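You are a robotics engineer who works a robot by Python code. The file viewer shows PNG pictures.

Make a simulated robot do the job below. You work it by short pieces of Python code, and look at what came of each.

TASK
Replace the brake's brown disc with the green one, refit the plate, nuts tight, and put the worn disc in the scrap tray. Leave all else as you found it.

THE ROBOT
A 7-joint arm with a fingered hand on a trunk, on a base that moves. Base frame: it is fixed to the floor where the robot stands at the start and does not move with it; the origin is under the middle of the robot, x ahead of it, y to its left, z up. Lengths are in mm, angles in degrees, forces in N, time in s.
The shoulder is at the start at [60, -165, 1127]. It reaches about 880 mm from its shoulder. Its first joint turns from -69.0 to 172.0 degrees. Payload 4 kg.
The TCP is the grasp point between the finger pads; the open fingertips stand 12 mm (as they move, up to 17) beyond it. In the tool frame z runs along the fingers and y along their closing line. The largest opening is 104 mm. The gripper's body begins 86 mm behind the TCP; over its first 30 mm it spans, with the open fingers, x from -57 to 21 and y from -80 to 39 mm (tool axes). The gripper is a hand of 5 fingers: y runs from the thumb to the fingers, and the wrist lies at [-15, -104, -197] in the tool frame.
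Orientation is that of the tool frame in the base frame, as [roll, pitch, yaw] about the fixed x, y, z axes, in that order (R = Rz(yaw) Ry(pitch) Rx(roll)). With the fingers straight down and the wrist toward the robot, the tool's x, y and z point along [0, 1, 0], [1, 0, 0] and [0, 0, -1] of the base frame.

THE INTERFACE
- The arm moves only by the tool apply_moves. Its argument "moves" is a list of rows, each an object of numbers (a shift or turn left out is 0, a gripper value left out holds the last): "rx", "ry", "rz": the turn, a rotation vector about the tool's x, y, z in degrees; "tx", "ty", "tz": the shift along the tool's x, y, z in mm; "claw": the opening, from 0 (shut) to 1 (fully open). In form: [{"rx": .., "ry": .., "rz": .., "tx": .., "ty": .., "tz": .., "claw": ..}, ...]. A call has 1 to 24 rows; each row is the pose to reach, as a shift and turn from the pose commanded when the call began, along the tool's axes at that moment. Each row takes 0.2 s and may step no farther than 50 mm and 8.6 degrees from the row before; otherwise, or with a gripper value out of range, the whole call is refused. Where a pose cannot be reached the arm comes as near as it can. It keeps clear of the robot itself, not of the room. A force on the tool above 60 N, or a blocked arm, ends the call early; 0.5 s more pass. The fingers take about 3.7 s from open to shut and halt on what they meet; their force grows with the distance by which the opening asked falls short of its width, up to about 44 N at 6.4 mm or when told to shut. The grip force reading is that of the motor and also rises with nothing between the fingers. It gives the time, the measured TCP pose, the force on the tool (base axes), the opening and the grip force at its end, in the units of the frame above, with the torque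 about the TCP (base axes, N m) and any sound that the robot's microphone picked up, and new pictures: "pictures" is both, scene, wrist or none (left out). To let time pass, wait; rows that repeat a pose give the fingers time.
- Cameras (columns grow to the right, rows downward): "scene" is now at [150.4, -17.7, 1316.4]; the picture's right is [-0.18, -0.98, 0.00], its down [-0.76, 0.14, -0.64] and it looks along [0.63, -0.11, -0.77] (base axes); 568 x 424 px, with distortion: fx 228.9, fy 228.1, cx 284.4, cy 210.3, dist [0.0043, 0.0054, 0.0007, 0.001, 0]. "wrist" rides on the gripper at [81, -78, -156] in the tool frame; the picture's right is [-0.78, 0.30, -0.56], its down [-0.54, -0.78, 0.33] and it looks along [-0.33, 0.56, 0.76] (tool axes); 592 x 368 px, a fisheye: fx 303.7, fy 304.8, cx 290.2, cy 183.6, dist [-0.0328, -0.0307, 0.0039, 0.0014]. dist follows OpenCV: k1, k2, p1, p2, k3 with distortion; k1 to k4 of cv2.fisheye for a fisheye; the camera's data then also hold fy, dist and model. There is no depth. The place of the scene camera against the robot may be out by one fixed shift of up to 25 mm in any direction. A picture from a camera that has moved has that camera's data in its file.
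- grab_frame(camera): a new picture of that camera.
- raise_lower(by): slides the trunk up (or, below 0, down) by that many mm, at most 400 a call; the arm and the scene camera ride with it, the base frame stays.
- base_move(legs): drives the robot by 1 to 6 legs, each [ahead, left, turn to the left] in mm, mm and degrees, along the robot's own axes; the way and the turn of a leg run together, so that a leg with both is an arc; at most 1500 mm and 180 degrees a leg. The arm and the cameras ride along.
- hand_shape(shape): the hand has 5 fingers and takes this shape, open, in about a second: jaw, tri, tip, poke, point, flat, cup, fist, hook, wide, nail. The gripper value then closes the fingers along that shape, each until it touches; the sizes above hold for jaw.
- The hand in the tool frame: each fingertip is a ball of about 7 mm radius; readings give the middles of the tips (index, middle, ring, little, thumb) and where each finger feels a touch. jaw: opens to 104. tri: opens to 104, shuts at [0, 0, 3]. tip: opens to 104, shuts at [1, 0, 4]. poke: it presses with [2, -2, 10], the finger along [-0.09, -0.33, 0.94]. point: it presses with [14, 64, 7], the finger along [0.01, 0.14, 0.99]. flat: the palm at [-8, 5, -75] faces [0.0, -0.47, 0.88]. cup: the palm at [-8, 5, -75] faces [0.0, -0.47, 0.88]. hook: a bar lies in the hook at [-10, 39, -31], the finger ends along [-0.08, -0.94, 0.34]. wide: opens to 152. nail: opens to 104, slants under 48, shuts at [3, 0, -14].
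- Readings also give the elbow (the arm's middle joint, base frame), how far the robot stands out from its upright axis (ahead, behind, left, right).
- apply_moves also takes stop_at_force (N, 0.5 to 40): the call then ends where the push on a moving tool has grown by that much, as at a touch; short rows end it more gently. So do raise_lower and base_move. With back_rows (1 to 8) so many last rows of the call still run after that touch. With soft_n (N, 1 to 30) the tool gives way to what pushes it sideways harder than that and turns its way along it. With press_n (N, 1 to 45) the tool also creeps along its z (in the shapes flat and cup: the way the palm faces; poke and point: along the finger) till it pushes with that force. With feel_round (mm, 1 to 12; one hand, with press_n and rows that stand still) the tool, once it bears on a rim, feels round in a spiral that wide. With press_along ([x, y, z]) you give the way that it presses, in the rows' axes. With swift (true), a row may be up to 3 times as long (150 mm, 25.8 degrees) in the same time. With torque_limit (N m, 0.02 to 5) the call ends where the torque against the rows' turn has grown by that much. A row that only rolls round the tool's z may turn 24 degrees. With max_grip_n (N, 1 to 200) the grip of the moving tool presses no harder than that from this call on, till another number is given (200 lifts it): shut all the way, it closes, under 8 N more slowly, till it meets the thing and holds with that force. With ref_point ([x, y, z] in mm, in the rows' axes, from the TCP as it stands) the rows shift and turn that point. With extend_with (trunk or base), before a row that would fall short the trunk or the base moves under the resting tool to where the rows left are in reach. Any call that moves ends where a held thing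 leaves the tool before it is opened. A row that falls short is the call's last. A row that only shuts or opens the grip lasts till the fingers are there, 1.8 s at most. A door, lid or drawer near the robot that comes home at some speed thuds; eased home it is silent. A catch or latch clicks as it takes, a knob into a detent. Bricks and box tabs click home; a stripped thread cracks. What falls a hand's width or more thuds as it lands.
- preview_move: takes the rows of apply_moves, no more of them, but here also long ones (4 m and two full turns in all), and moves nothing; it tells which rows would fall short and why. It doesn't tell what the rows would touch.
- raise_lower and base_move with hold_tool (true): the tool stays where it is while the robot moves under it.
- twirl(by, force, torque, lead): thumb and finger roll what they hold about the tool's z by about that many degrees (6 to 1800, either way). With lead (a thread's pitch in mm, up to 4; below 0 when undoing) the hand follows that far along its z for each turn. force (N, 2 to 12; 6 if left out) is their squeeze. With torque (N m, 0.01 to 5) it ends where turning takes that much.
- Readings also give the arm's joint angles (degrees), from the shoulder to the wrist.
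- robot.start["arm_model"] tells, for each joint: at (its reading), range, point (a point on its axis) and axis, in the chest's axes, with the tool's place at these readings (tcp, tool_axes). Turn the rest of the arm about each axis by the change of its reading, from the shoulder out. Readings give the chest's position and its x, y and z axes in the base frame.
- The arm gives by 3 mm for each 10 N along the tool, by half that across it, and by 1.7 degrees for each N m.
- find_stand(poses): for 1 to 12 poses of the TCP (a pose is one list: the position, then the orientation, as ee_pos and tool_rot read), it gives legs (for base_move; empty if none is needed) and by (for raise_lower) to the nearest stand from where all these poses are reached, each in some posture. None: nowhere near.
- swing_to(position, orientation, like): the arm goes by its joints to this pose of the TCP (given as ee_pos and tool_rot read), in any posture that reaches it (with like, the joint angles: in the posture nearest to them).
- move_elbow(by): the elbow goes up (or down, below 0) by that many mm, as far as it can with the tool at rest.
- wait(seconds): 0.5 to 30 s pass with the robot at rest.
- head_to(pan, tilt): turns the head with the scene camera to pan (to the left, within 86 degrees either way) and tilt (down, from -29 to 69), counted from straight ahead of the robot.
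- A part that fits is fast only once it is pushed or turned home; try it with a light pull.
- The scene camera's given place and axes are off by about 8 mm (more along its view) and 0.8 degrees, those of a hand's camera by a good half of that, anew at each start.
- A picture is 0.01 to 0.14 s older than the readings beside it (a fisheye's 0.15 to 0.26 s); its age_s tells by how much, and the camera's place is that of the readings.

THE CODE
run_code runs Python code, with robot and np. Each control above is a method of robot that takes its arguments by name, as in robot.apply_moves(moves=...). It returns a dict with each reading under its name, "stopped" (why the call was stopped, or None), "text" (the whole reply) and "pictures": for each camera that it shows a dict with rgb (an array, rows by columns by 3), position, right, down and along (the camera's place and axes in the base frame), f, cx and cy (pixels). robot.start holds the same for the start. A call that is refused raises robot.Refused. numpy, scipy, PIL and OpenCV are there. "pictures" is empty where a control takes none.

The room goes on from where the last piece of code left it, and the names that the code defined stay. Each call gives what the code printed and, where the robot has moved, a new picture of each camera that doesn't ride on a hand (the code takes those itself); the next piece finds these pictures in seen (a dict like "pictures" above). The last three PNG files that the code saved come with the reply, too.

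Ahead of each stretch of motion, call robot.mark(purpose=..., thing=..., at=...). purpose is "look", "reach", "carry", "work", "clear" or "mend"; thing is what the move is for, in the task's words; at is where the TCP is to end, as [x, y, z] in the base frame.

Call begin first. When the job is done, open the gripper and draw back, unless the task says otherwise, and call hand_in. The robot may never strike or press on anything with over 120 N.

Request:
begin()

```text
The code runs in /workdir/runs/start0.
time_s: 0.0
ee_pos: [319.0, 213.0, 1185.3]
tool_rot: [-179.9, -0.1, 90.0]
contact_force: [-0.9, -1.1, -0.4]
wrist_torque: [-0.02, 0.0, -0.03]
opening: 103.7
grasp_force: 0.0
shape: jaw
fingertips: [[5.8, 57.8, 2.7], [-11.1, 58.3, 5.1], [-28.1, 59.3, -0.3], [-42.9, 57.7, -18.8], [-0.6, -59.1, 1.8]]
joint angles: [129.4, -7.1, -72.7, 96.8, -85.5, 106.5, -75.1]
elbow: [313.0, -104.7, 1344.7]
trunk travel left (down, up): [-622.0, 288.0]
robot x, y, heading: [1.4, -0.7, -0.0]
stands out: [396.0, 240.0, 242.0, 240.0]
chest position: [0.6, -0.2, 1128.0]
chest axes: [[1.0, 0.0, -0.0019], [0.0, 1.0, 0.0002], [0.0019, -0.0002, 1.0]]
head pan, tilt: [-10.1, 50.3]
at 0 s; pictures: scene
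```

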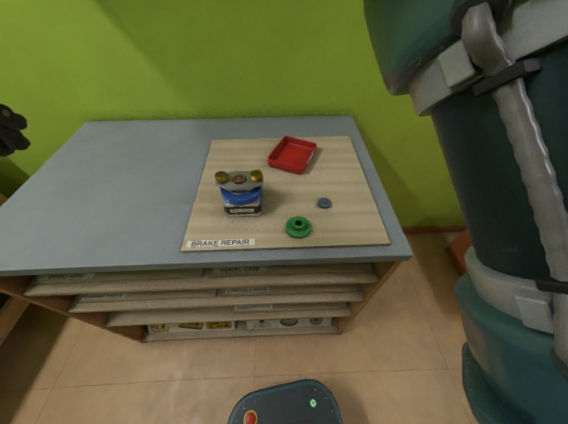

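```python
from PIL import Image
import cv2, json
print(robot.start.keys())
print(robot.start['arm_model'])
s=robot.grab_frame(camera='scene')
print(s.keys())
p=s['pictures']['scene']
print({k:v for k,v in p.items() if k!='rgb'})
im=Image.fromarray(p['rgb'])
im.crop((170,120,400,260)).resize((1380,840),Image.LANCZOS).save('a.png')
w=robot.grab_frame(camera='wrist')['pictures']['wrist']
print({k:v for k,v in w.items() if k!='rgb'})
Image.fromarray(w['rgb']).resize((1184,736),Image.LANCZOS).save('b.png')
```

```text
dict_keys(['stopped', 'text', 'time_s', 'ee_pos', 'tool_rot', 'contact_force', 'wrist_torque', 'opening', 'grasp_force', 'shape', 'fingertips', 'joint angles', 'elbow', 'trunk travel left (down, up)', 'robot x, y, heading', 'stands out', 'chest position', 'chest axes', 'head pan, tilt', 'pictures', 'arm_model'])
{'at': [129.44, -7.06, -72.72, 96.82, -85.49, 106.48, -75.07], 'range': [[-66.0, 170.0], [-23.0, 147.0], [-147.0, 147.0], [2.0, 144.0], [-164.0, 164.0], [-115.0, 115.0], [-172.0, 172.0]], 'point': [[57.9, -94.8, 0.0], [57.9, -164.8, 0.0], [135.9, -152.3, 64.5], [312.5, -104.0, 218.0], [289.3, -4.5, 238.9], [209.1, 197.1, 255.8], [242.3, 197.2, 212.0]], 'axis': [[0.0, -1.0, 0.0002], [0.6367, -0.0001, -0.7711], [0.7653, 0.1231, 0.6318], [-0.5798, -0.2946, 0.7596], [-0.3685, 0.9264, 0.078], [-0.77, -0.2571, -0.584], [0.604, 0.0011, -0.7969]], 'slides': [False, False, False, False, False, False, False], 'tcp': [314.1, 212.4, 58.9], 'tool_axes': [[-0.0003, 1.0, 0.0012], [1.0, 0.0003, 0.0028], [0.0028, 0.0012, -1.0]]}
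dict_keys(['stopped', 'text', 'taken', 'pictures'])
{'position': array([ 150.4,  -17.7, 1316.4]), 'right': array([-1.754e-01, -9.845e-01,  2.000e-04]), 'down': array([-0.7585,  0.1351, -0.6375]), 'along': array([ 0.6276, -0.112 , -0.7704]), 'f': 228.9, 'cx': 284.4, 'cy': 210.3, 'fy': 228.1, 'dist': array([0.0043, 0.0054, 0.0007, 0.001 , 0.    ]), 'model': 'radial', 'age_s': 0.121}
{'position': array([ 241.8,  293.1, 1340.5]), 'right': array([ 0.2959, -0.7771,  0.5555]), 'down': array([-0.7768, -0.5342, -0.3335]), 'along': array([ 0.5559, -0.3328, -0.7617]), 'f': 303.7, 'cx': 290.2, 'cy': 183.6, 'fy': 304.8, 'dist': array([-0.0328, -0.0307,  0.0039,  0.0014]), 'model': 'fisheye', 'age_s': 0.229}
at 0 s; pictures: a.png, b.png
```

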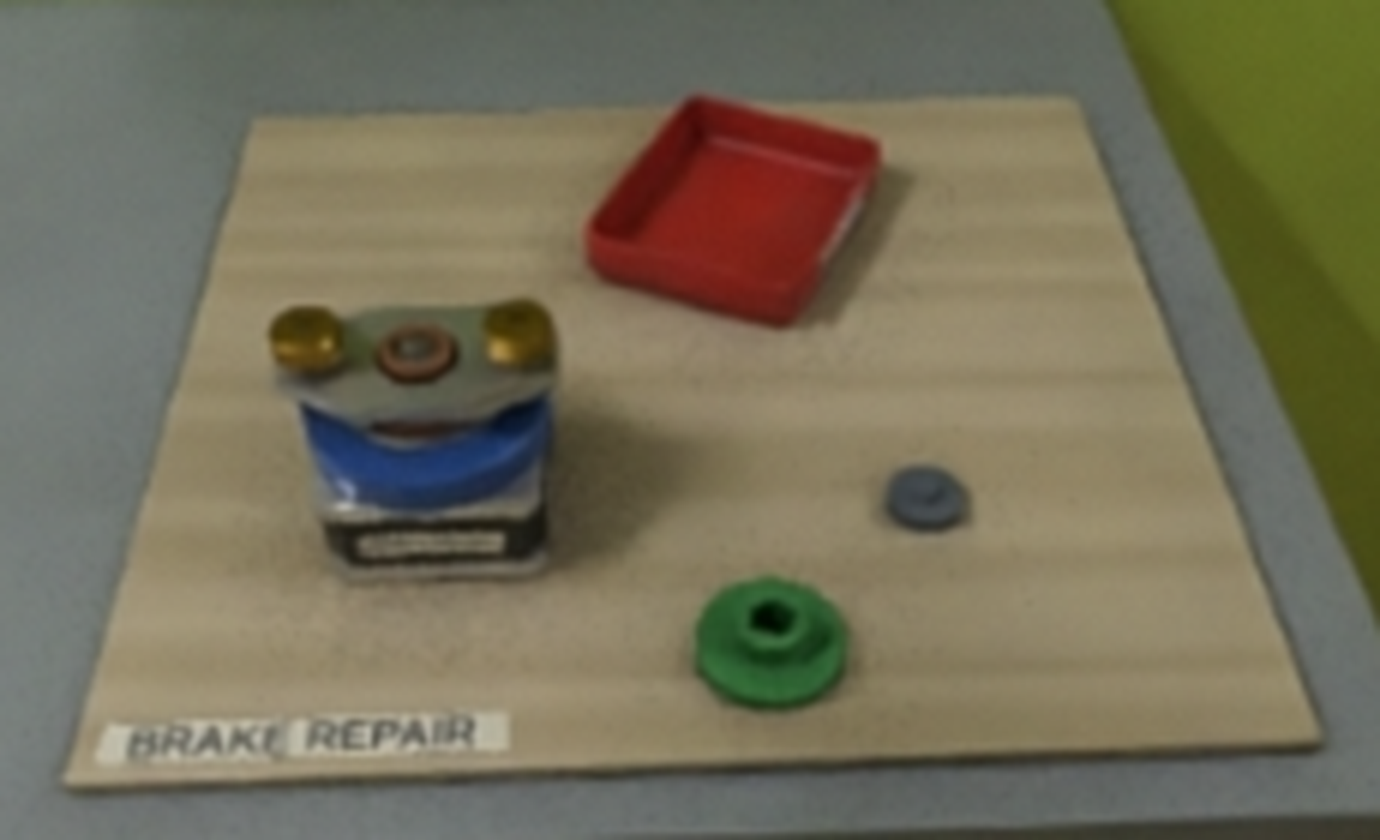

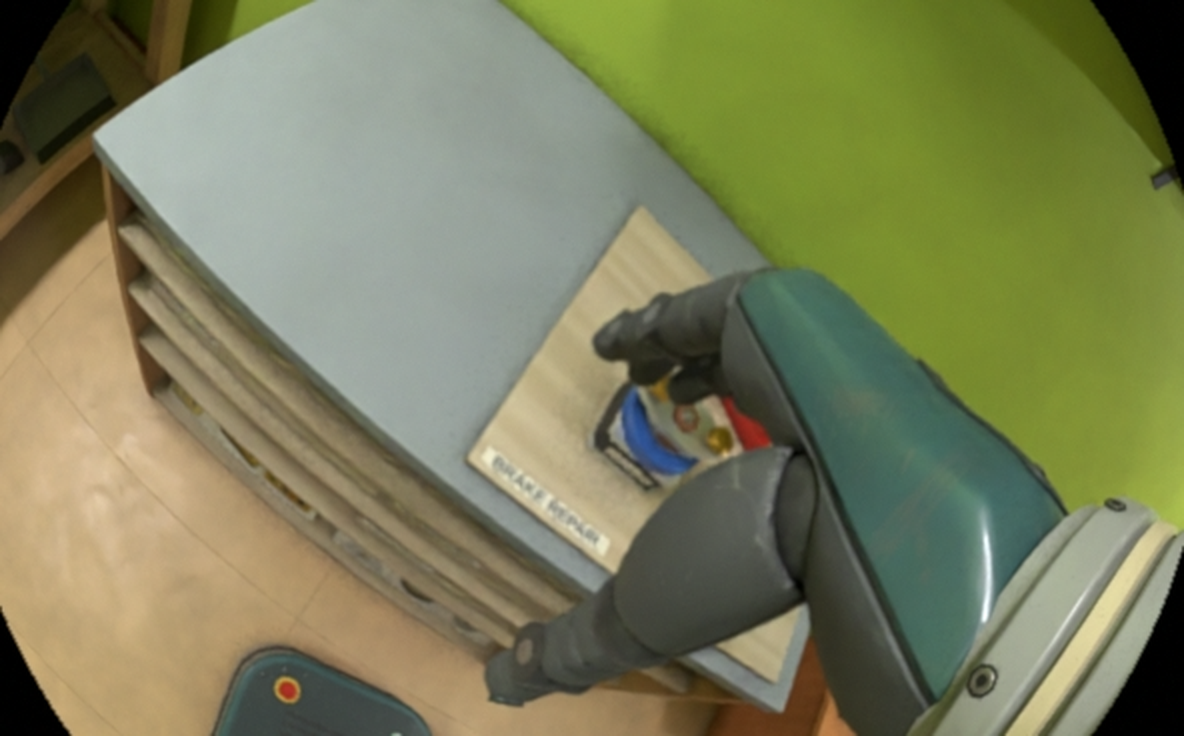

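```python
from scipy.spatial.transform import Rotation as Ro
from scipy.optimize import least_squares
from PIL import ImageDraw
np.set_printoptions(precision=2,suppress=True)
def grab(cam,n=6):
    ps=[robot.grab_frame(camera=cam)['pictures'][cam] for i in range(n)]
    p=dict(ps[-1]); p['rgb']=np.clip(np.mean([q['rgb'].astype(float) for q in ps],0)+.5,0,255).astype(np.uint8)
    return p
def KK(p): return np.array([[p['f'],0,p['cx']],[0,p['fy'],p['cy']],[0,0,1.]])
def CR(p):
    M=np.array([p['right'],p['down'],p['along']]).T
    u,s,vt=np.linalg.svd(M); return u@vt
def ray(p,u,v):
    pt=np.array([[[u,v]]],float)
    if p['model']=='fisheye': q=cv2.fisheye.undistortPoints(pt,KK(p),np.array(p['dist'],float))
    else: q=cv2.undistortPoints(pt,KK(p),np.array(p['dist'],float))
    d=CR(p)@np.array([q[0,0,0],q[0,0,1],1]); return d/np.linalg.norm(d)
def proj(p,X):
    X=np.atleast_2d(np.array(X,float)); c=(X-p['position'])@CR(p)
    if p['model']=='fisheye': q,_=cv2.fisheye.projectPoints(c.reshape(-1,1,3),np.zeros(3),np.zeros(3),KK(p),np.array(p['dist'],float))
    else: q,_=cv2.projectPoints(c.reshape(-1,1,3),np.zeros(3),np.zeros(3),KK(p),np.array(p['dist'],float))
    return q.reshape(-1,2)
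def onz(p,u,v,z):
    d=ray(p,u,v); return p['position']+d*(z-p['position'][2])/d[2]
def tri(obs):
    A=np.zeros((3,3));b=np.zeros(3)
    for p,u,v in obs:
        d=ray(p,u,v);M=np.eye(3)-np.outer(d,d);A+=M;b+=M@p['position']
    X=np.linalg.solve(A,b)
    return X,np.array([np.linalg.norm(np.cross(X-p['position'],ray(p,u,v))) for p,u,v in obs])
def crop(p,box,s,name,pts=None,lines=None,grid=10,gamma=1):
    rgb=p['rgb']
    if gamma!=1: rgb=(255*(rgb/255.)**gamma).astype(np.uint8)
    im=Image.fromarray(rgb).crop(box); im=im.resize((int(im.width*s),int(im.height*s)),Image.BICUBIC)
    d=ImageDraw.Draw(im)
    T=lambda u,v:((u+.5-box[0])*s,(v+.5-box[1])*s)
    if grid:
        for u in range(-(-box[0]//grid)*grid,box[2],grid):
            x,_=T(u,0); d.line([x,0,x,8],fill='white'); d.text((x+2,8),str(u),fill='white')
        for v in range(-(-box[1]//grid)*grid,box[3],grid):
            _,y=T(0,v); d.line([0,y,8,y],fill='white'); d.text((10,y-5),str(v),fill='white')
    if pts is not None:
        for u,v in pts:
            x,y=T(u,v); d.line([x-5,y,x+5,y],fill='magenta'); d.line([x,y-5,x,y+5],fill='magenta')
    if lines is not None:
        for L in lines: d.line([T(u,v) for u,v in L],fill='cyan')
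    if name: im.save(name)
    return im
S0=grab('scene',12);W0=grab('wrist',12)
crop(S0,(205,160,335,245),10,'a.png')
crop(W0,(220,90,420,350),4,'b.png',grid=20)
crop(W0,(285,175,385,255),10,'c.png')
for n,a,b in [('near left',(180.3,250.5),(233.5,229.5)),('far left',(211.5,139.3),(320,103)),('near right',(390,243.5),(389,340)),('hub',(238.8,178),(342.3,208.3)),('nutR',(256.3,175),(359.5,219.5))]:
    print(n,tri([(S0,*a),(W0,*b)]))
```

```text
near left (array([432.38, 159.52, 881.41]), array([0.75, 0.75]))
far left (array([821.82,  99.64, 896.24]), array([2.28, 2.28]))
near right (array([ 368.23, -291.38,  880.54]), array([2.71, 2.71]))
hub (array([537.21,  16.24, 969.92]), array([3.77, 3.77]))
nutR (array([532.97, -22.87, 977.09]), array([3.18, 3.18]))
at 0 s; pictures: a.png, b.png, c.png
```

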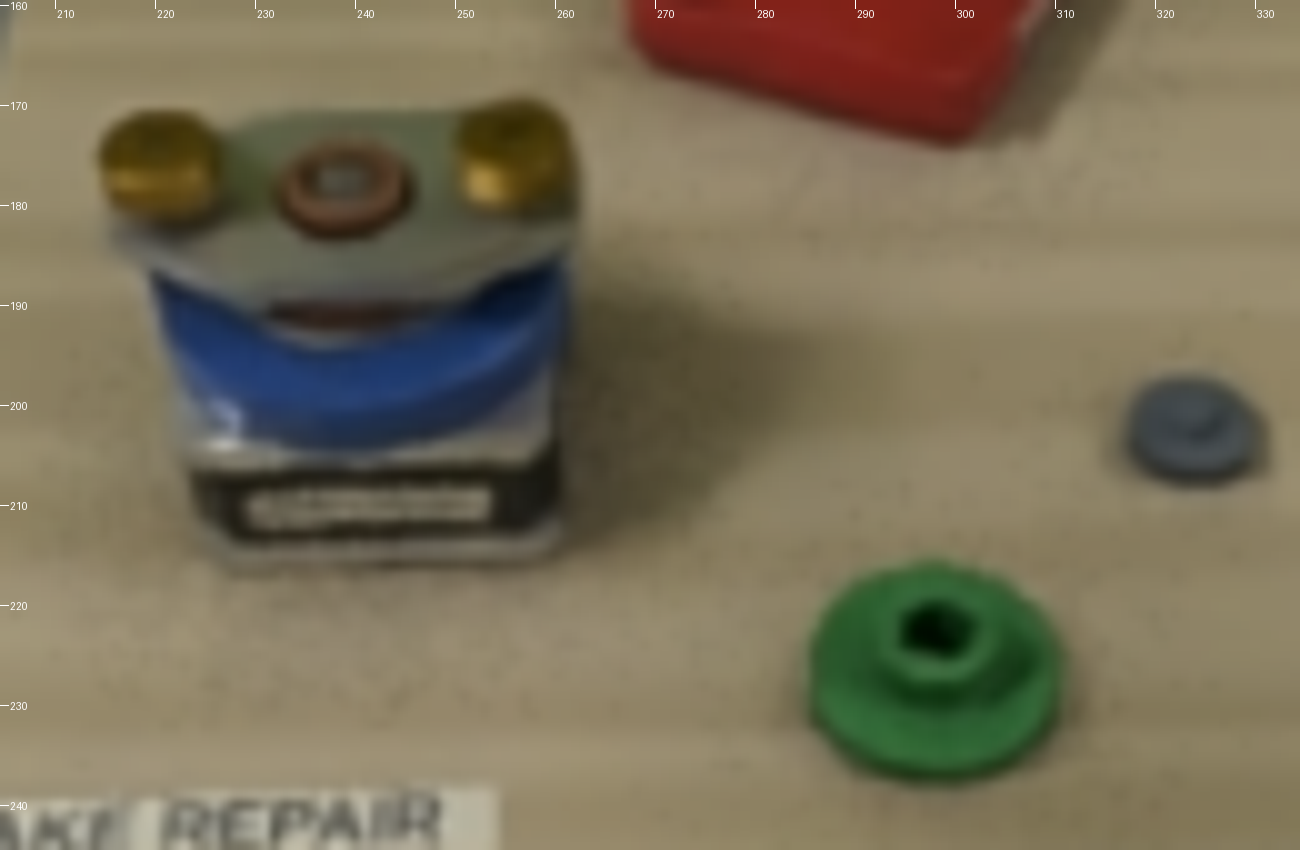

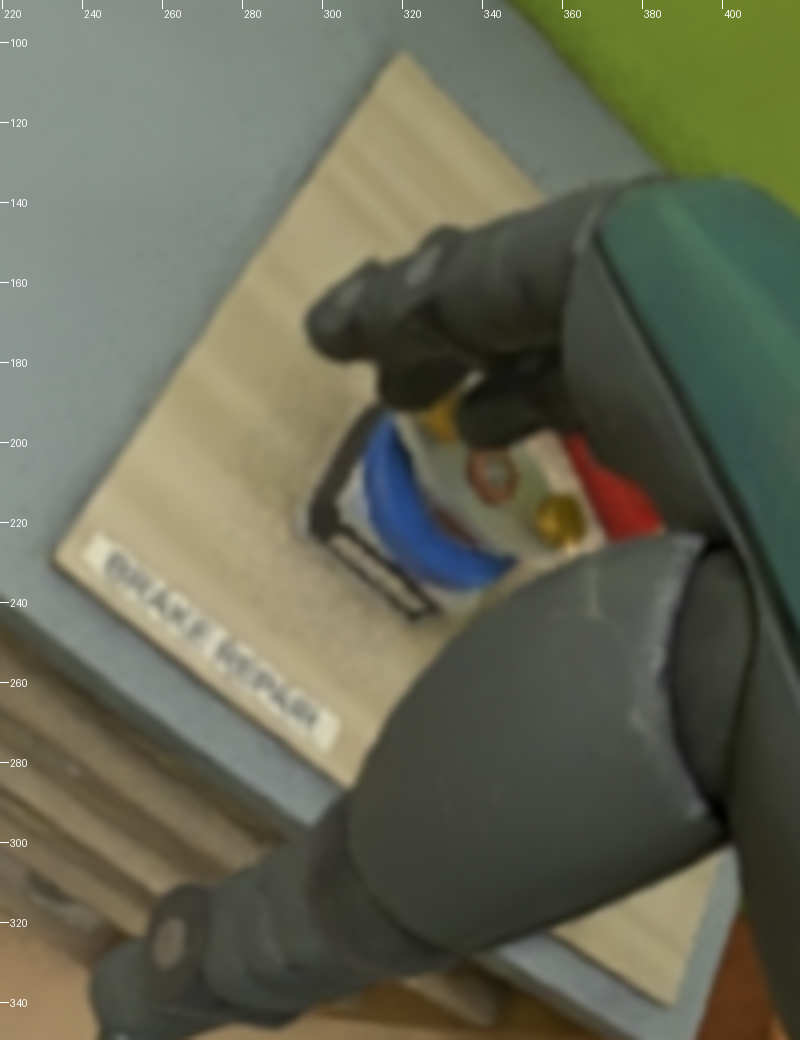

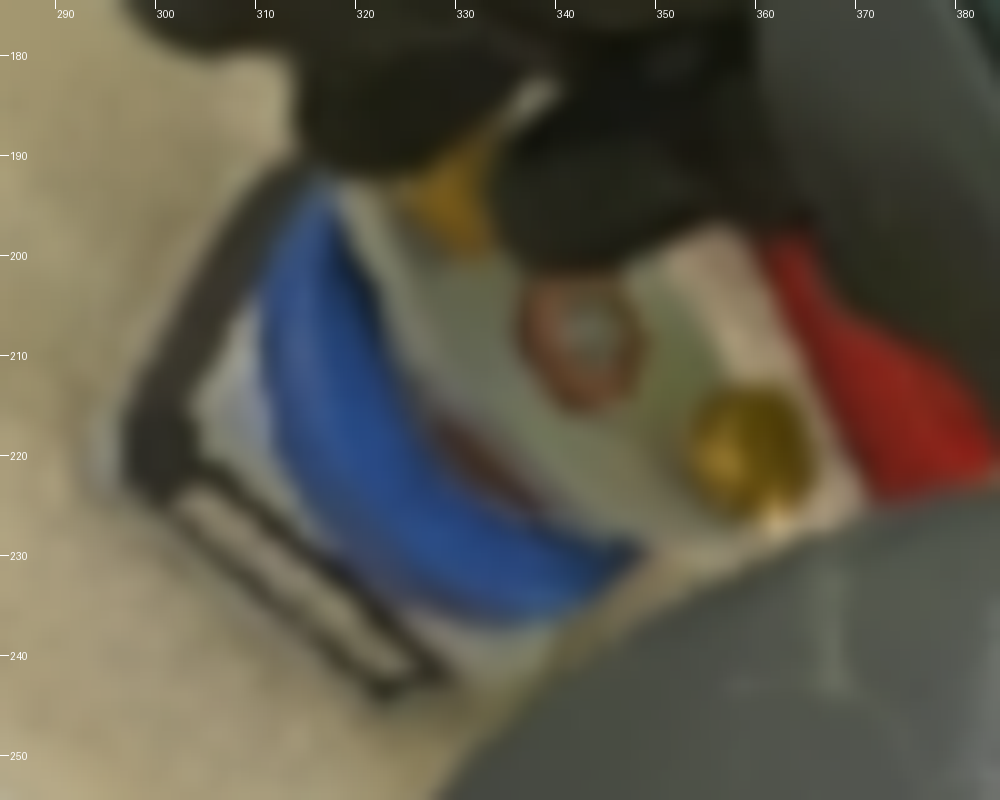

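```python
last=robot.start
def Rof(r): return Ro.from_euler('xyz',r['tool_rot'],degrees=True).as_matrix()
def Rdown(h):  # h: heading of the tool's y (thumb -> fingers)
    return Ro.from_euler('z',h,degrees=True).as_matrix()@np.array([[0,1,0],[1,0,0],[0,0,-1.]])
def row(P0,R0,P,R,claw=None):
    t=R0.T@(np.array(P,float)-P0); r=Ro.from_matrix(R0.T@R).as_rotvec(degrees=True)
    d=dict(tx=t[0],ty=t[1],tz=t[2],rx=r[0],ry=r[1],rz=r[2])
    if claw is not None: d['claw']=claw
    return {k:float(v) for k,v in d.items()}
for n,uv,z in [('nutL',(220.3,174),978),('nutR',(256.2,173),978),('hub',(238.8,177.7),972),('green',(298,222.7),907),('grey',(323.7,202),892),('tray',(292.5,155),895)]:
    print(n,onz(S0,*uv,z))
P0=np.array(last['ee_pos']);R0=Rof(last)
for P in [(533,-23,985),(546,57,985),(445,-100,905),(690,-130,930),(470,110,900),(560,-130,900)]:
  for h in (-40,-9,20,50):
    r=robot.preview_move(moves=[row(P0,R0,P,Rdown(h))])
    print(P,h,r['text'][:250])
```

```text
nutL [553.86  54.32 978.  ]
nutR [543.24 -24.16 978.  ]
hub [541.32  15.23 972.  ]
green [ 443.29 -100.65  907.  ]
grey [ 505.45 -180.05  892.  ]
tray [ 701.46 -140.53  895.  ]
(533, -23, 985) -40 every row is in reach
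fingertips at the last pose, as now bent (base frame): [[580.0, -56.0, 983.0], [570.0, -70.0, 982.0], [559.0, -83.0, 986.0], [548.0, -93.0, 1005.0], [486.0, 14.0, 983.0]]
(533, -23, 985) -9 every row is in reach
fingertips at the last pose, as now bent (base frame): [[590.0, -27.0, 983.0], [588.0, -44.0, 982.0], [586.0, -61.0, 986.0], [581.0, -75.0, 1005.0], [473.0, -15.0, 983.0]]
(533, -23, 985) 20 every row is in reach
fingertips at the last pose, as now bent (base frame): [[584.0, 2.0, 983.0], [591.0, -14.0, 982.0], [597.0, -30.0, 986.0], [600.0, -45.0, 1005.0], [476.0, -44.0, 983.0]]
(533, -23, 985) 50 every row is in reach
fingertips at the last pose, as now bent (base frame): [[564.0, 24.0, 983.0], [578.0, 14.0, 982.0], [591.0, 3.0, 986.0], [601.0, -8.0, 1005.0], [494.0, -69.0, 983.0]]
(546, 57, 985) -40 every row is in reach
fingertips at the last pose, as now bent (base frame): [[593.0, 24.0, 983.0], [583.0, 10.0, 982.0], [572.0, -3.0, 986.0], [561.0, -13.0, 1005.0], [499.0, 94.0, 983.0]]
(546, 57, 985) -9 every row is in reach
fingertips at the last pose, as now bent (base frame): [[603.0, 53.0, 983.0], [601.0, 36.0, 982.0], [599.0, 19.0, 986.0], [594.0, 5.0, 1005.0], [486.0, 65.0, 983.0]]
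(546, 57, 985) 20 every row is in reach
fingertips at the last pose, as now bent (base frame): [[597.0, 82.0, 983.0], [604.0, 66.0, 982.0], [610.0, 50.0, 986.0], [613.0, 35.0, 1005.0], [489.0, 36.0, 983.0]]
(546, 57, 985) 50 every row is in reach
fingertips at the last pose, as now bent (base frame): [[577.0, 105.0, 983.0], [591.0, 94.0, 982.0], [604.0, 83.0, 986.0], [614.0, 72.0, 1005.0], [507.0, 11.0, 983.0]]
(445, -100, 905) -40 every row is in reach
fingertips at the last pose, as now bent (base frame): [[492.0, -134.0, 902.0], [482.0, -147.0, 901.0], [471.0, -160.0, 905.0], [460.0, -170.0, 924.0], [399.0, -63.0, 903.0]]
(445, -100, 905) -9 every row is in reach
fingertips at the last pose, as now bent (base frame): [[502.0, -104.0, 902.0], [500.0, -121.0, 902.0], [498.0, -138.0, 906.0], [493.0, -152.0, 924.0], [386.0, -92.0, 903.0]]
(445, -100, 905) 20 every row is in reach
fingertips at the last pose, as now bent (base frame): [[496.0, -75.0, 902.0], [503.0, -91.0, 901.0], [509.0, -107.0, 906.0], [512.0, -122.0, 925.0], [388.0, -121.0, 903.0]]
(445, -100, 905) 50 every row is in reach
fingertips at the last pose, as now bent (base frame): [[477.0, -53.0, 902.0], [490.0, -63.0, 901.0], [503.0, -74.0, 905.0], [513.0, -85.0, 925.0], [406.0, -146.0, 903.0]]
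(690, -130, 930) -40 every row is in reach
fingertips at the last pose, as now bent (base frame): [[737.0, -163.0, 928.0], [727.0, -177.0, 927.0], [716.0, -190.0, 931.0], [705.0, -200.0, 950.0], [644.0, -93.0, 929.0]]
(690, -130, 930) -9 every row is in reach
fingertips at the last pose, as now bent (base frame): [[747.0, -134.0, 928.0], [745.0, -151.0, 927.0], [743.0, -168.0, 931.0], [738.0, -182.0, 950.0], [631.0, -122.0, 929.0]]
(690, -130, 930) 20 every row is in reach
fingertips at the last pose, as now bent (base frame): [[741.0, -105.0, 928.0], [748.0, -121.0, 927.0], [754.0, -137.0, 931.0], [757.0, -152.0, 950.0], [633.0, -151.0, 929.0]]
(690, -130, 930) 50 would fall short: row 1 (row 1: joint 7 at its end (1 is at the shoulder); short by 96.0 mm and 9.0 degrees; another posture of the arm reaches the last pose; with extend_with the robot looks for a place from which the rows are in reach)
fingertips a
(470, 110, 900) -40 every row is in reach
fingertips at the last pose, as now bent (base frame): [[517.0, 76.0, 897.0], [507.0, 63.0, 896.0], [496.0, 50.0, 900.0], [485.0, 40.0, 919.0], [424.0, 147.0, 898.0]]
(470, 110, 900) -9 every row is in reach
fingertips at the last pose, as now bent (base frame): [[527.0, 106.0, 897.0], [525.0, 89.0, 896.0], [523.0, 72.0, 900.0], [518.0, 58.0, 919.0], [411.0, 118.0, 898.0]]
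(470, 110, 900) 20 every row is in reach
fingertips at the last pose, as now bent (base frame): [[521.0, 135.0, 897.0], [528.0, 119.0, 896.0], [534.0, 103.0, 900.0], [537.0, 88.0, 919.0], [413.0, 89.0, 898.0]]
(470, 110, 900) 50 every row is in reach
fingertips at the last pose, as now bent (base frame): [[502.0, 157.0, 897.0], [515.0, 147.0, 896.0], [528.0, 136.0, 900.0], [538.0, 125.0, 919.0], [431.0, 64.0, 898.0]]
(560, -130, 900) -40 every row is in reach
fingertips at the last pose, as now bent (base frame): [[607.0, -164.0, 898.0], [597.0, -177.0, 897.0], [586.0, -190.0, 901.0], [575.0, -200.0, 920.0], [514.0, -93.0, 898.0]]
(560, -130, 900) -9 every row is in reach
fingertips at the last pose, as now bent (base frame): [[617.0, -134.0, 898.0], [615.0, -151.0, 897.0], [613.0, -168.0, 901.0], [608.0, -182.0, 920.0], [501.0, -122.0, 898.0]]
(560, -130, 900) 20 every row is in reach
fingertips at the last pose, as now bent (base frame): [[611.0, -105.0, 898.0], [618.0, -121.0, 897.0], [624.0, -137.0, 901.0], [627.0, -152.0, 920.0], [503.0, -151.0, 898.0]]
(560, -130, 900) 50 would fall short: row 1 (row 1: joint 7 at its end (1 is at the shoulder); short by 34.0 mm and 3.0 degrees; another posture of the arm reaches the last pose; with extend_with the robot looks for a place from which the rows are in reach)
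fingertips a
at 0 s; pictures: scene
```

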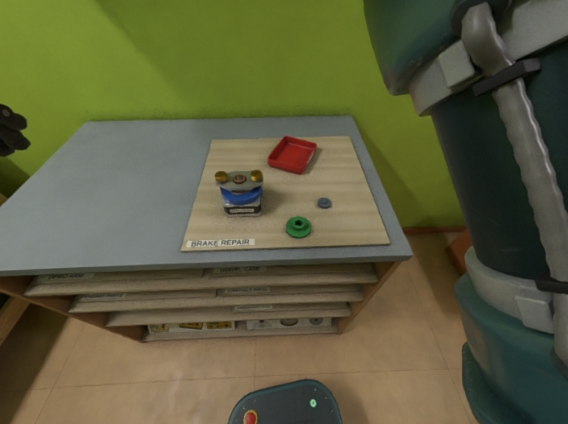

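```python
from scipy.spatial.transform import Slerp
LOG=[]
def show(r,keys=('stopped','time_s','ee_pos','tool_rot','contact_force','wrist_torque','opening','grasp_force')):
    print({k:(np.round(r[k],2).tolist() if isinstance(r.get(k),(list,np.ndarray,float)) else r.get(k)) for k in keys})
def upd(r,full=False):
    global last
    last=r; LOG.append({k:v for k,v in r.items() if k!='pictures'})
    if full: print(r['text'])
    else:
        skip=('elbow','trunk travel','robot x','stands out','chest','head pan','shape')
        print(' | '.join(l for l in r['text'].split('\n') if not l.startswith(skip)))
    return r
cur_claw=1.0
def path_rows(wps,R1=None,claw=None,step=35,round_=25,P0=None,R0=None,rot_span=(0,1),claw_span=(0,1)):
    P0=np.array(last['ee_pos'],float) if P0 is None else P0; R0=Rof(last) if R0 is None else R0
    if R1 is None: R1=R0
    pts=[P0]+[np.array(w,float) for w in wps]
    dense=[pts[0]]
    for i in range(1,len(pts)-1):
        a,b,c=pts[i-1],pts[i],pts[i+1]
        la,lc=np.linalg.norm(a-b),np.linalg.norm(c-b)
        A=b+(a-b)/la*min(round_,la*.45);C=b+(c-b)/lc*min(round_,lc*.45)
        for t in np.linspace(0,1,12): dense.append((1-t)**2*A+2*t*(1-t)*b+t*t*C)
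    dense.append(pts[-1]);dense=np.array(dense)
    s=np.r_[0,np.cumsum(np.linalg.norm(np.diff(dense,axis=0),axis=1))]
    rv=Ro.from_matrix(R0.T@R1).as_rotvec(); ang=np.degrees(np.linalg.norm(rv))
    n=int(max(1,np.ceil(s[-1]/step*1.25),np.ceil(ang/(rot_span[1]-rot_span[0])/8.3*1.3)))
    assert n<=24,n
    rows=[]
    for k in range(1,n+1):
        t=k/n; u=.5*t+.5*(3*t*t-2*t**3)
        P=np.array([np.interp(u*s[-1],s,dense[:,j]) for j in range(3)])
        ur=np.clip((u-rot_span[0])/(rot_span[1]-rot_span[0]),0,1)
        c=None
        if claw is not None:
            uc=np.clip((t-claw_span[0])/(claw_span[1]-claw_span[0]),0,1); c=cur_claw+(claw-cur_claw)*uc
        rows.append(row(P0,R0,P,R0@Ro.from_rotvec(rv*ur).as_matrix(),c))
    return rows
def go(wps,R1=None,claw=None,step=35,round_=25,rot_span=(0,1),claw_span=(0,1),**kw):
    global cur_claw
    if np.ndim(wps[0])==0: wps=[wps]
    rows=path_rows(wps,R1,claw,step,round_,rot_span=rot_span,claw_span=claw_span)
    r=robot.apply_moves(moves=rows,**kw)
    if claw is not None: cur_claw=claw
    return upd(r)
V={}
def look(name,cam='wrist',n=8):
    p=grab(cam,n); p['ee']=np.array(last['ee_pos']);p['R']=Rof(last);p['tips']=np.array(last['fingertips']);V[name]=p;return p
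for nme,p in (('W0',W0),('S0',S0)):
    p['ee']=np.array(last['ee_pos']);p['R']=Rof(last);p['tips']=np.array(last['fingertips']);V[nme]=p
robot.mark(purpose='reach',thing='left nut',at=[548,56,980])
upd(robot.hand_shape(shape='tip'),True)
go([485,100,1075],Rdown(-9),claw=0.7)
W1=look('W1');S1=look('S1','scene')
crop(W1,(0,0,592,368),2.4,'a.png',grid=50,pts=proj(W1,W1['ee']+W1['tips']@W1['R'].T))
```

```text
time_s: 0.9
ee_pos: [319.2, 212.9, 1185.2]
tool_rot: [-179.9, -0.1, 90.0]
contact_force: [0.5, -0.6, 0.2]
wrist_torque: [-0.01, 0.01, 0.01]
opening: 103.0
grasp_force: 0.0
shape: tip
fingertips: [[1.1, 57.9, 2.8], [-8.3, -4.5, -41.7], [-25.0, -8.7, -50.1], [-36.8, -9.2, -54.6], [-0.6, -59.1, 1.8]]
joint angles: [129.4, -7.0, -72.7, 96.8, -85.5, 106.5, -75.1]
elbow: [314.1, -103.2, 1343.6]
trunk travel left (down, up): [-622.0, 288.0]
robot x, y, heading: [1.4, -0.7, -0.0]
stands out: [396.0, 240.0, 242.0, 240.0]
chest position: [0.6, -0.2, 1128.0]
chest axes: [[1.0, 0.0, -0.0018], [0.0, 1.0, 0.0002], [0.0018, -0.0002, 1.0]]
head pan, tilt: [-10.1, 50.3]
time_s: 3.9 | ee_pos: [484.9, 99.7, 1076.4] | tool_rot: [-179.9, -0.1, 81.3] | contact_force: [-0.3, -0.4, 0.6] | wrist_torque: [0.04, -0.03, 0.0] | opening: 73.3 | grasp_force: 0.1 | fingertips: [[0.3, 43.3, 3.7], [-8.8, -3.9, -46.7], [-25.2, -6.4, -55.6], [-36.8, -8.0, -62.4], [-0.3, -44.2, 2.9]] | joint angles: [123.1, 11.9, -98.4, 104.1, -95.5, 87.2, -80.2] | joints allow a turn about the tool's z of: [120.0, -70.0]
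at 4 s; pictures: scene, a.png
```

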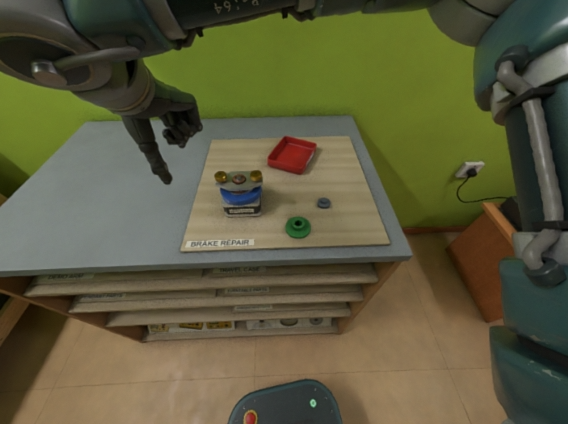

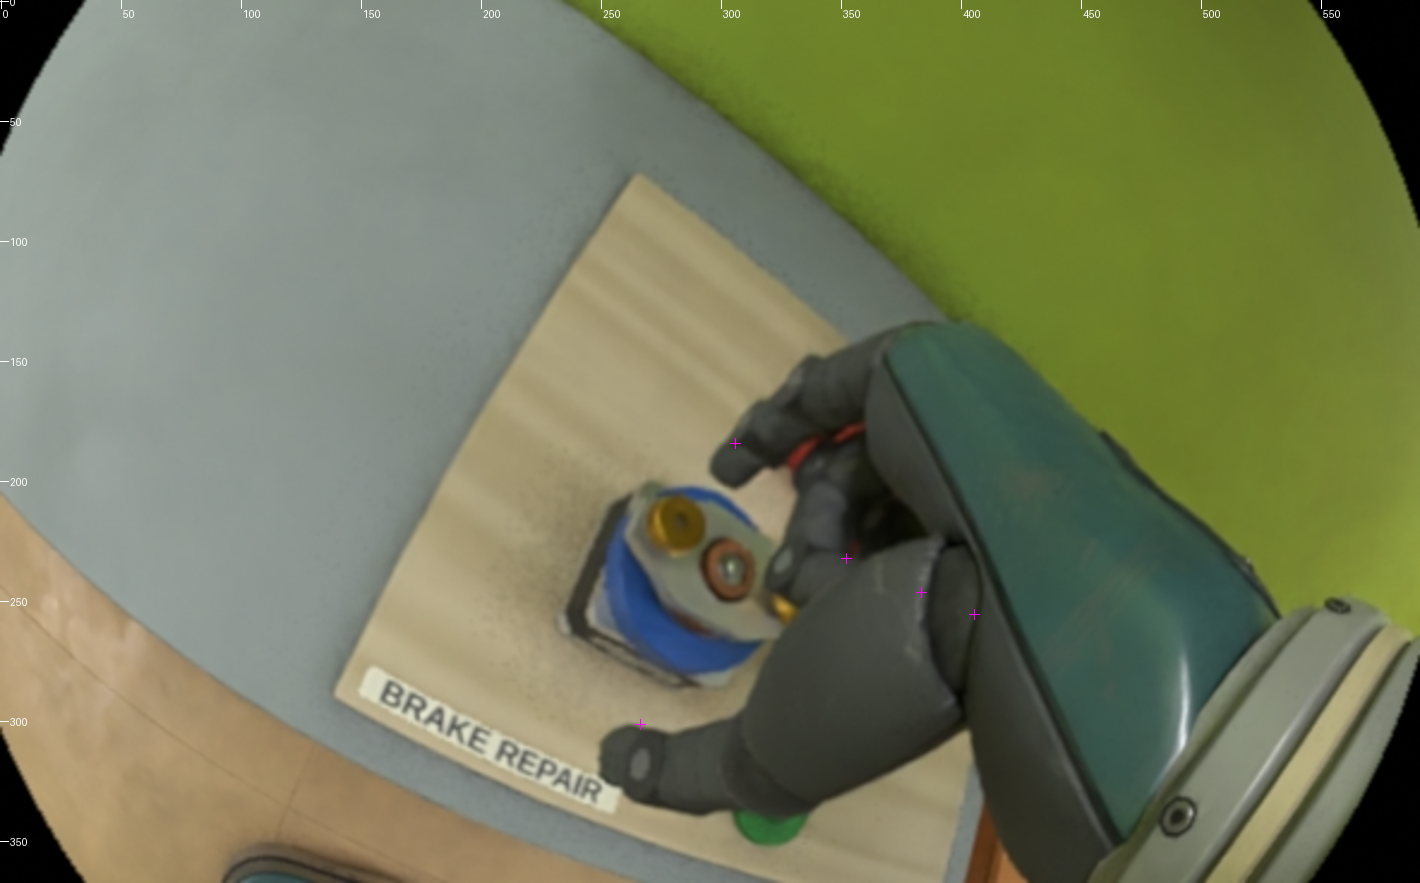

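```python
def montage(ims,name,cols=3):
    w=max(i.width for i in ims);h=max(i.height for i in ims);rows=-(-len(ims)//cols)
    M=Image.new('RGB',(w*cols,h*rows))
    for k,i in enumerate(ims): M.paste(i,((k%cols)*w,(k//cols)*h))
    M.save(name)
def cz(p,u,v,r=20,s=10,**k):
    u=int(round(u));v=int(round(v)); return crop(p,(u-r,v-r,u+r,v+r),s,None,**k)
montage([cz(W0,305,170,gamma=.7),cz(W0,254,340,gamma=.7),cz(W1,305,192,gamma=.7),cz(W1,262,316,gamma=.7),cz(S1,166,175,gamma=.7),cz(S1,178,135,gamma=.6)],'a.png')
crop(W1,(225,185,345,295),9,'b.png')
montage([cz(W0,236,230,10,20,grid=5),cz(W0,320,104,10,20,grid=5),cz(W0,388,338,10,20,grid=5),cz(W1,141,288,10,20,grid=5),cz(W1,265,73,10,20,grid=5),cz(S0,182,250,10,20,grid=5),cz(S0,212,140,10,20,grid=5),cz(S0,389,243,10,20,grid=5),cz(S0,349,137,10,20,grid=5)],'c.png')
print(S1['position'],S1['along'],S0['position'],S0['along'])
for p in (W0,W1): print(p['R'].T@(p['position']-p['ee']), p['R'].T@CR(p))
```

```text
[ 151.2  -18.7 1316.6] [ 0.63 -0.11 -0.77] [ 150.4  -17.7 1316.4] [ 0.63 -0.11 -0.77]
[  80.37  -77.47 -154.92] [[-0.78 -0.53 -0.33]
 [ 0.29 -0.78  0.56]
 [-0.56  0.33  0.76]]
[  81.28  -79.74 -154.72] [[-0.78 -0.53 -0.33]
 [ 0.3  -0.78  0.56]
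 [-0.56  0.33  0.76]]
at 4 s; pictures: a.png, b.png, c.png
```

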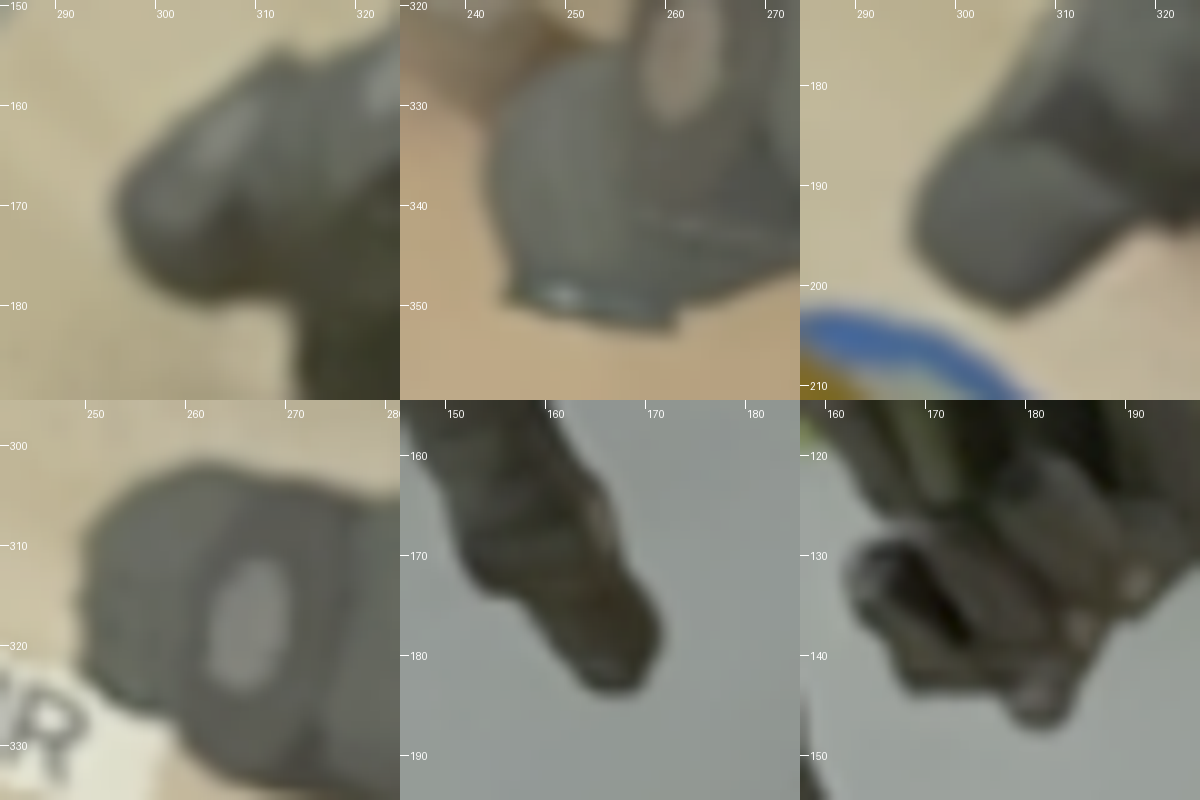

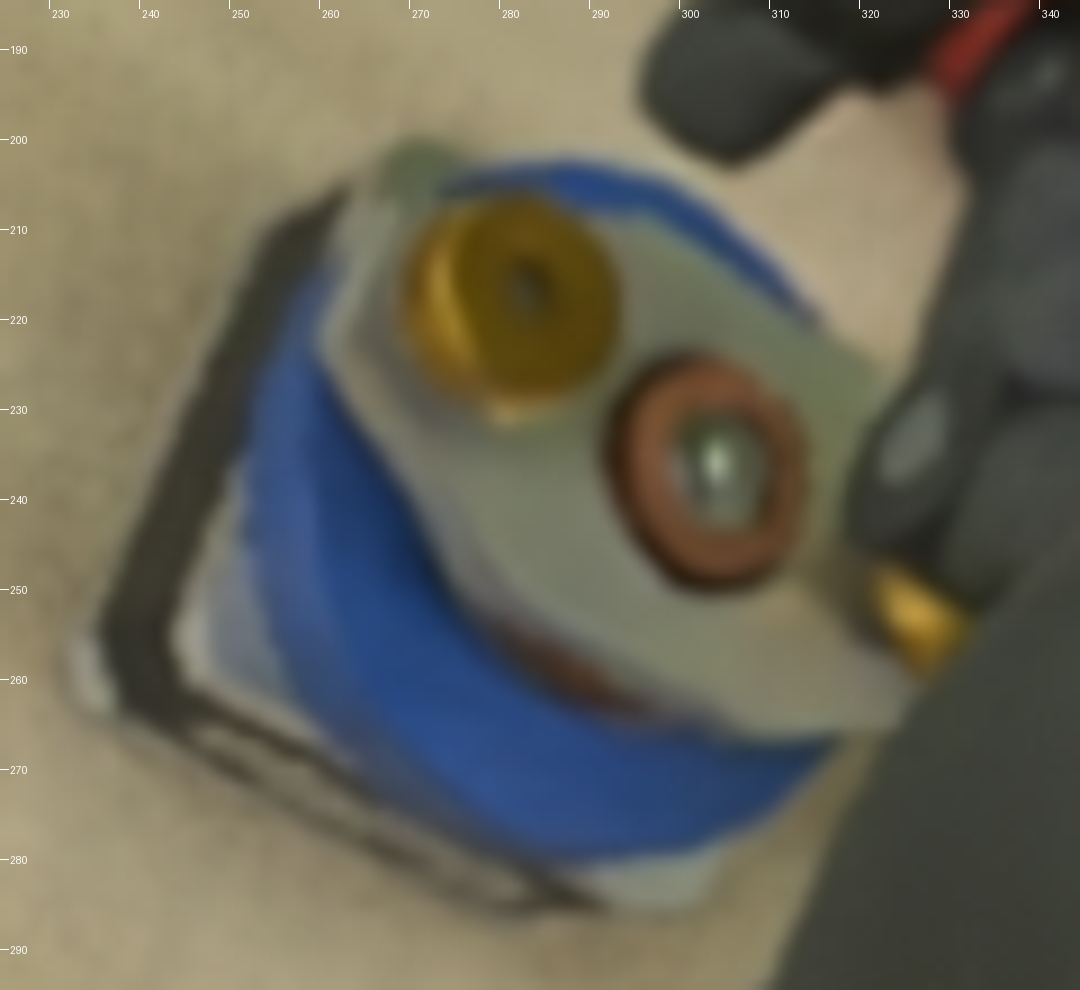

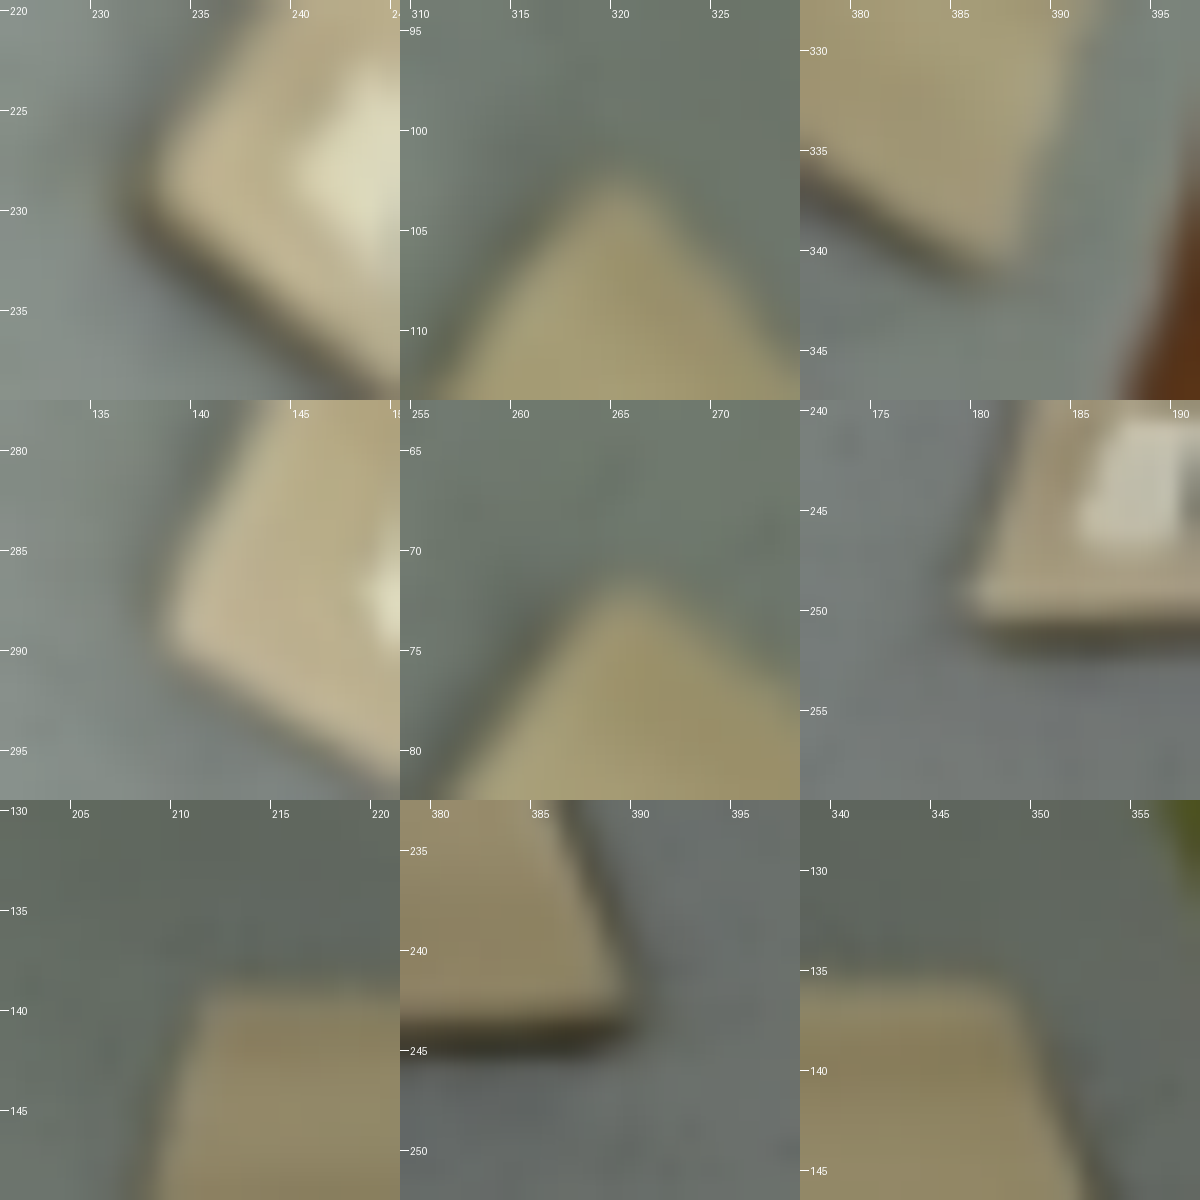

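```python
OBS=[('W0','NL',232.6,229.3,.6),('W1','NL',138.4,289.8,.6),('S0','NL',179.8,250.2,.5),
('W0','FL',320.3,101.8,.6),('W1','FL',265.5,71,.6),('S0','FL',211.5,138.8,.5),
('W0','NR',387.8,341.3,.6),('S0','NR',390.2,243.2,.5),('S0','FR',349,135.6,.5),
('S0','hub',238.8,177.7,.5),('W0','hub',343,207.5,.7),('W1','hub',303.8,236.3,.5),
('S0','nutL',220.3,173.8,.6),('W1','nutL',283.8,217.5,.6),
('S0','nutR',256,173,.6),('W0','nutR',361,219,1.)]
TIPS=[('W0',0,305.5,170,1.5),('W0',4,255,337,2),('W1',0,305.5,193,1.5),('W1',4,262,314.5,2),('S1',4,166.5,178,1.)]
CAL={'W':np.zeros(6),'S':np.zeros(6)};PV={};PTS={}
EXTRA=[]
def cor(p,c=None,pv=None):
    if c is None: c=CAL['W' if p['model']=='fisheye' else 'S']
    M=CR(p);q=dict(p);q['position']=p['position']+M@c[:3];M2=M@Ro.from_rotvec(c[3:],degrees=True).as_matrix()
    if pv is not None:
        q['position']=q['position']+pv[:3];M2=Ro.from_rotvec(pv[3:],degrees=True).as_matrix()@M2
    q['right'],q['down'],q['along']=M2.T;return q
def C(n): return cor(V[n],None,PV.get(n))
def BA(verbose=True):
    names=sorted({o[1] for o in OBS});views=sorted({o[0] for o in OBS}|{o[0] for o in TIPS})
    x0=[CAL['W'],CAL['S']]+[PV.get(v,np.zeros(6)) for v in views]
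    for n in names:
        ob=[(C(o[0]),o[2],o[3]) for o in OBS if o[1]==n]
        x0.append(PTS[n] if n in PTS else tri(ob)[0] if len(ob)>1 else onz(*ob[0],885))
    def un(x):
        k=12+6*len(views)
        return {'W':x[:6],'S':x[6:12]},dict(zip(views,x[12:k].reshape(-1,6))),dict(zip(names,x[k:].reshape(-1,3)))
    def f(x,det=False):
        c,pv,P=un(x);r=[];D=[]
        for v in views:
            cam=cor(V[v],c[v[0]],pv[v]);ob=[o for o in OBS if o[0]==v];tp=[o for o in TIPS if o[0]==v]
            X=[P[o[1]] for o in ob]
            for o in tp:
                t=V[v]['tips'][o[1]] if isinstance(o[1],int) else np.array(o[1])
                if v[0]=='W':
                    Rt=CR(V[v])@RWC.T;Xw=Rt@(t-TWC)
                    X.append(V[v]['position']+pv[v][:3]+Ro.from_rotvec(pv[v][3:],degrees=True).apply(Xw))
                else: X.append(V[v]['ee']+V[v]['R']@t)
            e=proj(cam,X)-np.array([o[2:4] for o in ob+tp]);s=np.array([o[4] for o in ob+tp])
            r+=list((e/s[:,None]).ravel());D+=[(o[0],o[1],ee) for o,ee in zip(ob+tp,e)]
            r+=list(pv[v]/np.array([.5,.5,.5,.08,.08,.08]))
        r+=list(c['W']/np.array([3.5,3.5,5,.4,.4,.4]));r+=list(c['S']/np.array([12,12,14,.7,.7,.7]))
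        z=[P[k][2] for k in ('NL','FL','NR','FR')];r+=list((z-np.mean(z))/.3)
        r+=list((P['NL']+P['FR']-P['NR']-P['FL'])[:2]/.5);a=P['FL']-P['NL'];b=P['NR']-P['NL'];r.append(a@b/np.linalg.norm(a)/.5)
        r.append((P['nutL'][2]-P['nutR'][2])/.3);r+=list(((P['nutL']+P['nutR'])/2-P['hub'])[:2]/.4)
        for g in EXTRA: r+=list(np.atleast_1d(g(P)))
        return D if det else np.array(r)
    s=least_squares(f,np.concatenate(x0),x_scale='jac');c,pv,P=un(s.x);CAL.update(c);PV.update(pv);PTS.update(P)
    sd=np.sqrt(np.diag(np.linalg.pinv(s.jac.T@s.jac)));_,_,SP=un(sd)
    print('cost',s.cost,'W',c['W'],'S',c['S'])
    for n in names: print(n,P[n],'+-',SP[n])
    if verbose:
        for d in f(s.x,True):
            if np.abs(d[2]).max()>.9: print('res',d)
RWC=W0['R'].T@CR(W0);TWC=np.array([81,-78,-156.])
BA()
print(np.linalg.norm(PTS['NL']-PTS['NR']),np.linalg.norm(PTS['NL']-PTS['FL']),np.linalg.norm(PTS['nutL']-PTS['nutR']))
print(robot.grab_frame(camera='wrist')['text'])
```

```text
cost 8.019241433636033 W [ 0.33 -3.41  7.08 -0.   -0.2  -0.35] S [-0.8   1.55 12.28 -0.42  0.24  0.6 ]
FL [850.71  96.98 870.83] +- [4.56 2.36 3.09]
FR [ 782.33 -354.12  870.78] +- [4.68 4.86 3.08]
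NL [438.75 159.42 870.78] +- [1.55 1.33 3.06]
NR [ 370.39 -291.72  870.82] +- [2.46 4.27 3.09]
hub [547.28  12.81 956.5 ] +- [1.64 1.71 2.47]
nutL [552.46  50.65 969.61] +- [1.65 1.55 2.4 ]
nutR [541.9  -25.34 969.59] +- [2.03 2.12 2.4 ]
res ('S1', 4, array([ 0.73, -1.15]))
res ('W0', 0, array([-0.55,  1.19]))
res ('W1', 0, array([-1.12, -0.98]))
456.286974447709 416.6667441570351 76.72413468168182
taken
at 4 s; pictures: none, as the robot has not moved
```

```python
robot.mark(purpose='reach',thing='left nut',at=[552,51,968])
go([[545,56,1035],[552,51,1005]],Rdown(-8.5),claw=0.42)
W2=look('W2');S2=look('S2','scene')
print(W2['R'].T@(W2['position']-W2['ee']))
def tipsW(n): return V[n]['ee']+V[n]['tips']@V[n]['R'].T
crop(W2,(0,0,592,368),2.4,'a.png',grid=50,pts=proj(C('W2'),list(PTS.values())+list(tipsW('W2')[[0,4]])))
crop(W2,(190,195,340,345),7,'b.png',pts=proj(C('W2'),list(PTS.values())+list(tipsW('W2')[[0,4]])))
crop(S2,(180,120,290,225),9,'c.png',pts=proj(C('S2'),list(PTS.values())+list(tipsW('S2')[[0,4]])))
```

```text
time_s: 5.3 | ee_pos: [549.4, 49.3, 1003.0] | tool_rot: [-179.9, -0.1, 81.3] | contact_force: [-0.5, 1.1, 0.2] | wrist_torque: [0.01, -0.03, 0.0] | opening: 43.5 | grasp_force: 0.0 | fingertips: [[0.4, 28.0, 4.1], [-8.8, -3.9, -46.7], [-25.2, -6.4, -55.6], [-35.9, -8.5, -61.5], [0.5, -29.4, 3.3]] | joint angles: [115.8, 18.0, -106.9, 102.5, -105.3, 78.1, -84.6] | joints allow a turn about the tool's z of: [130.0, -60.0]
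[  81.27  -76.5  -155.53]
at 5 s; pictures: scene, a.png, b.png, c.png
```

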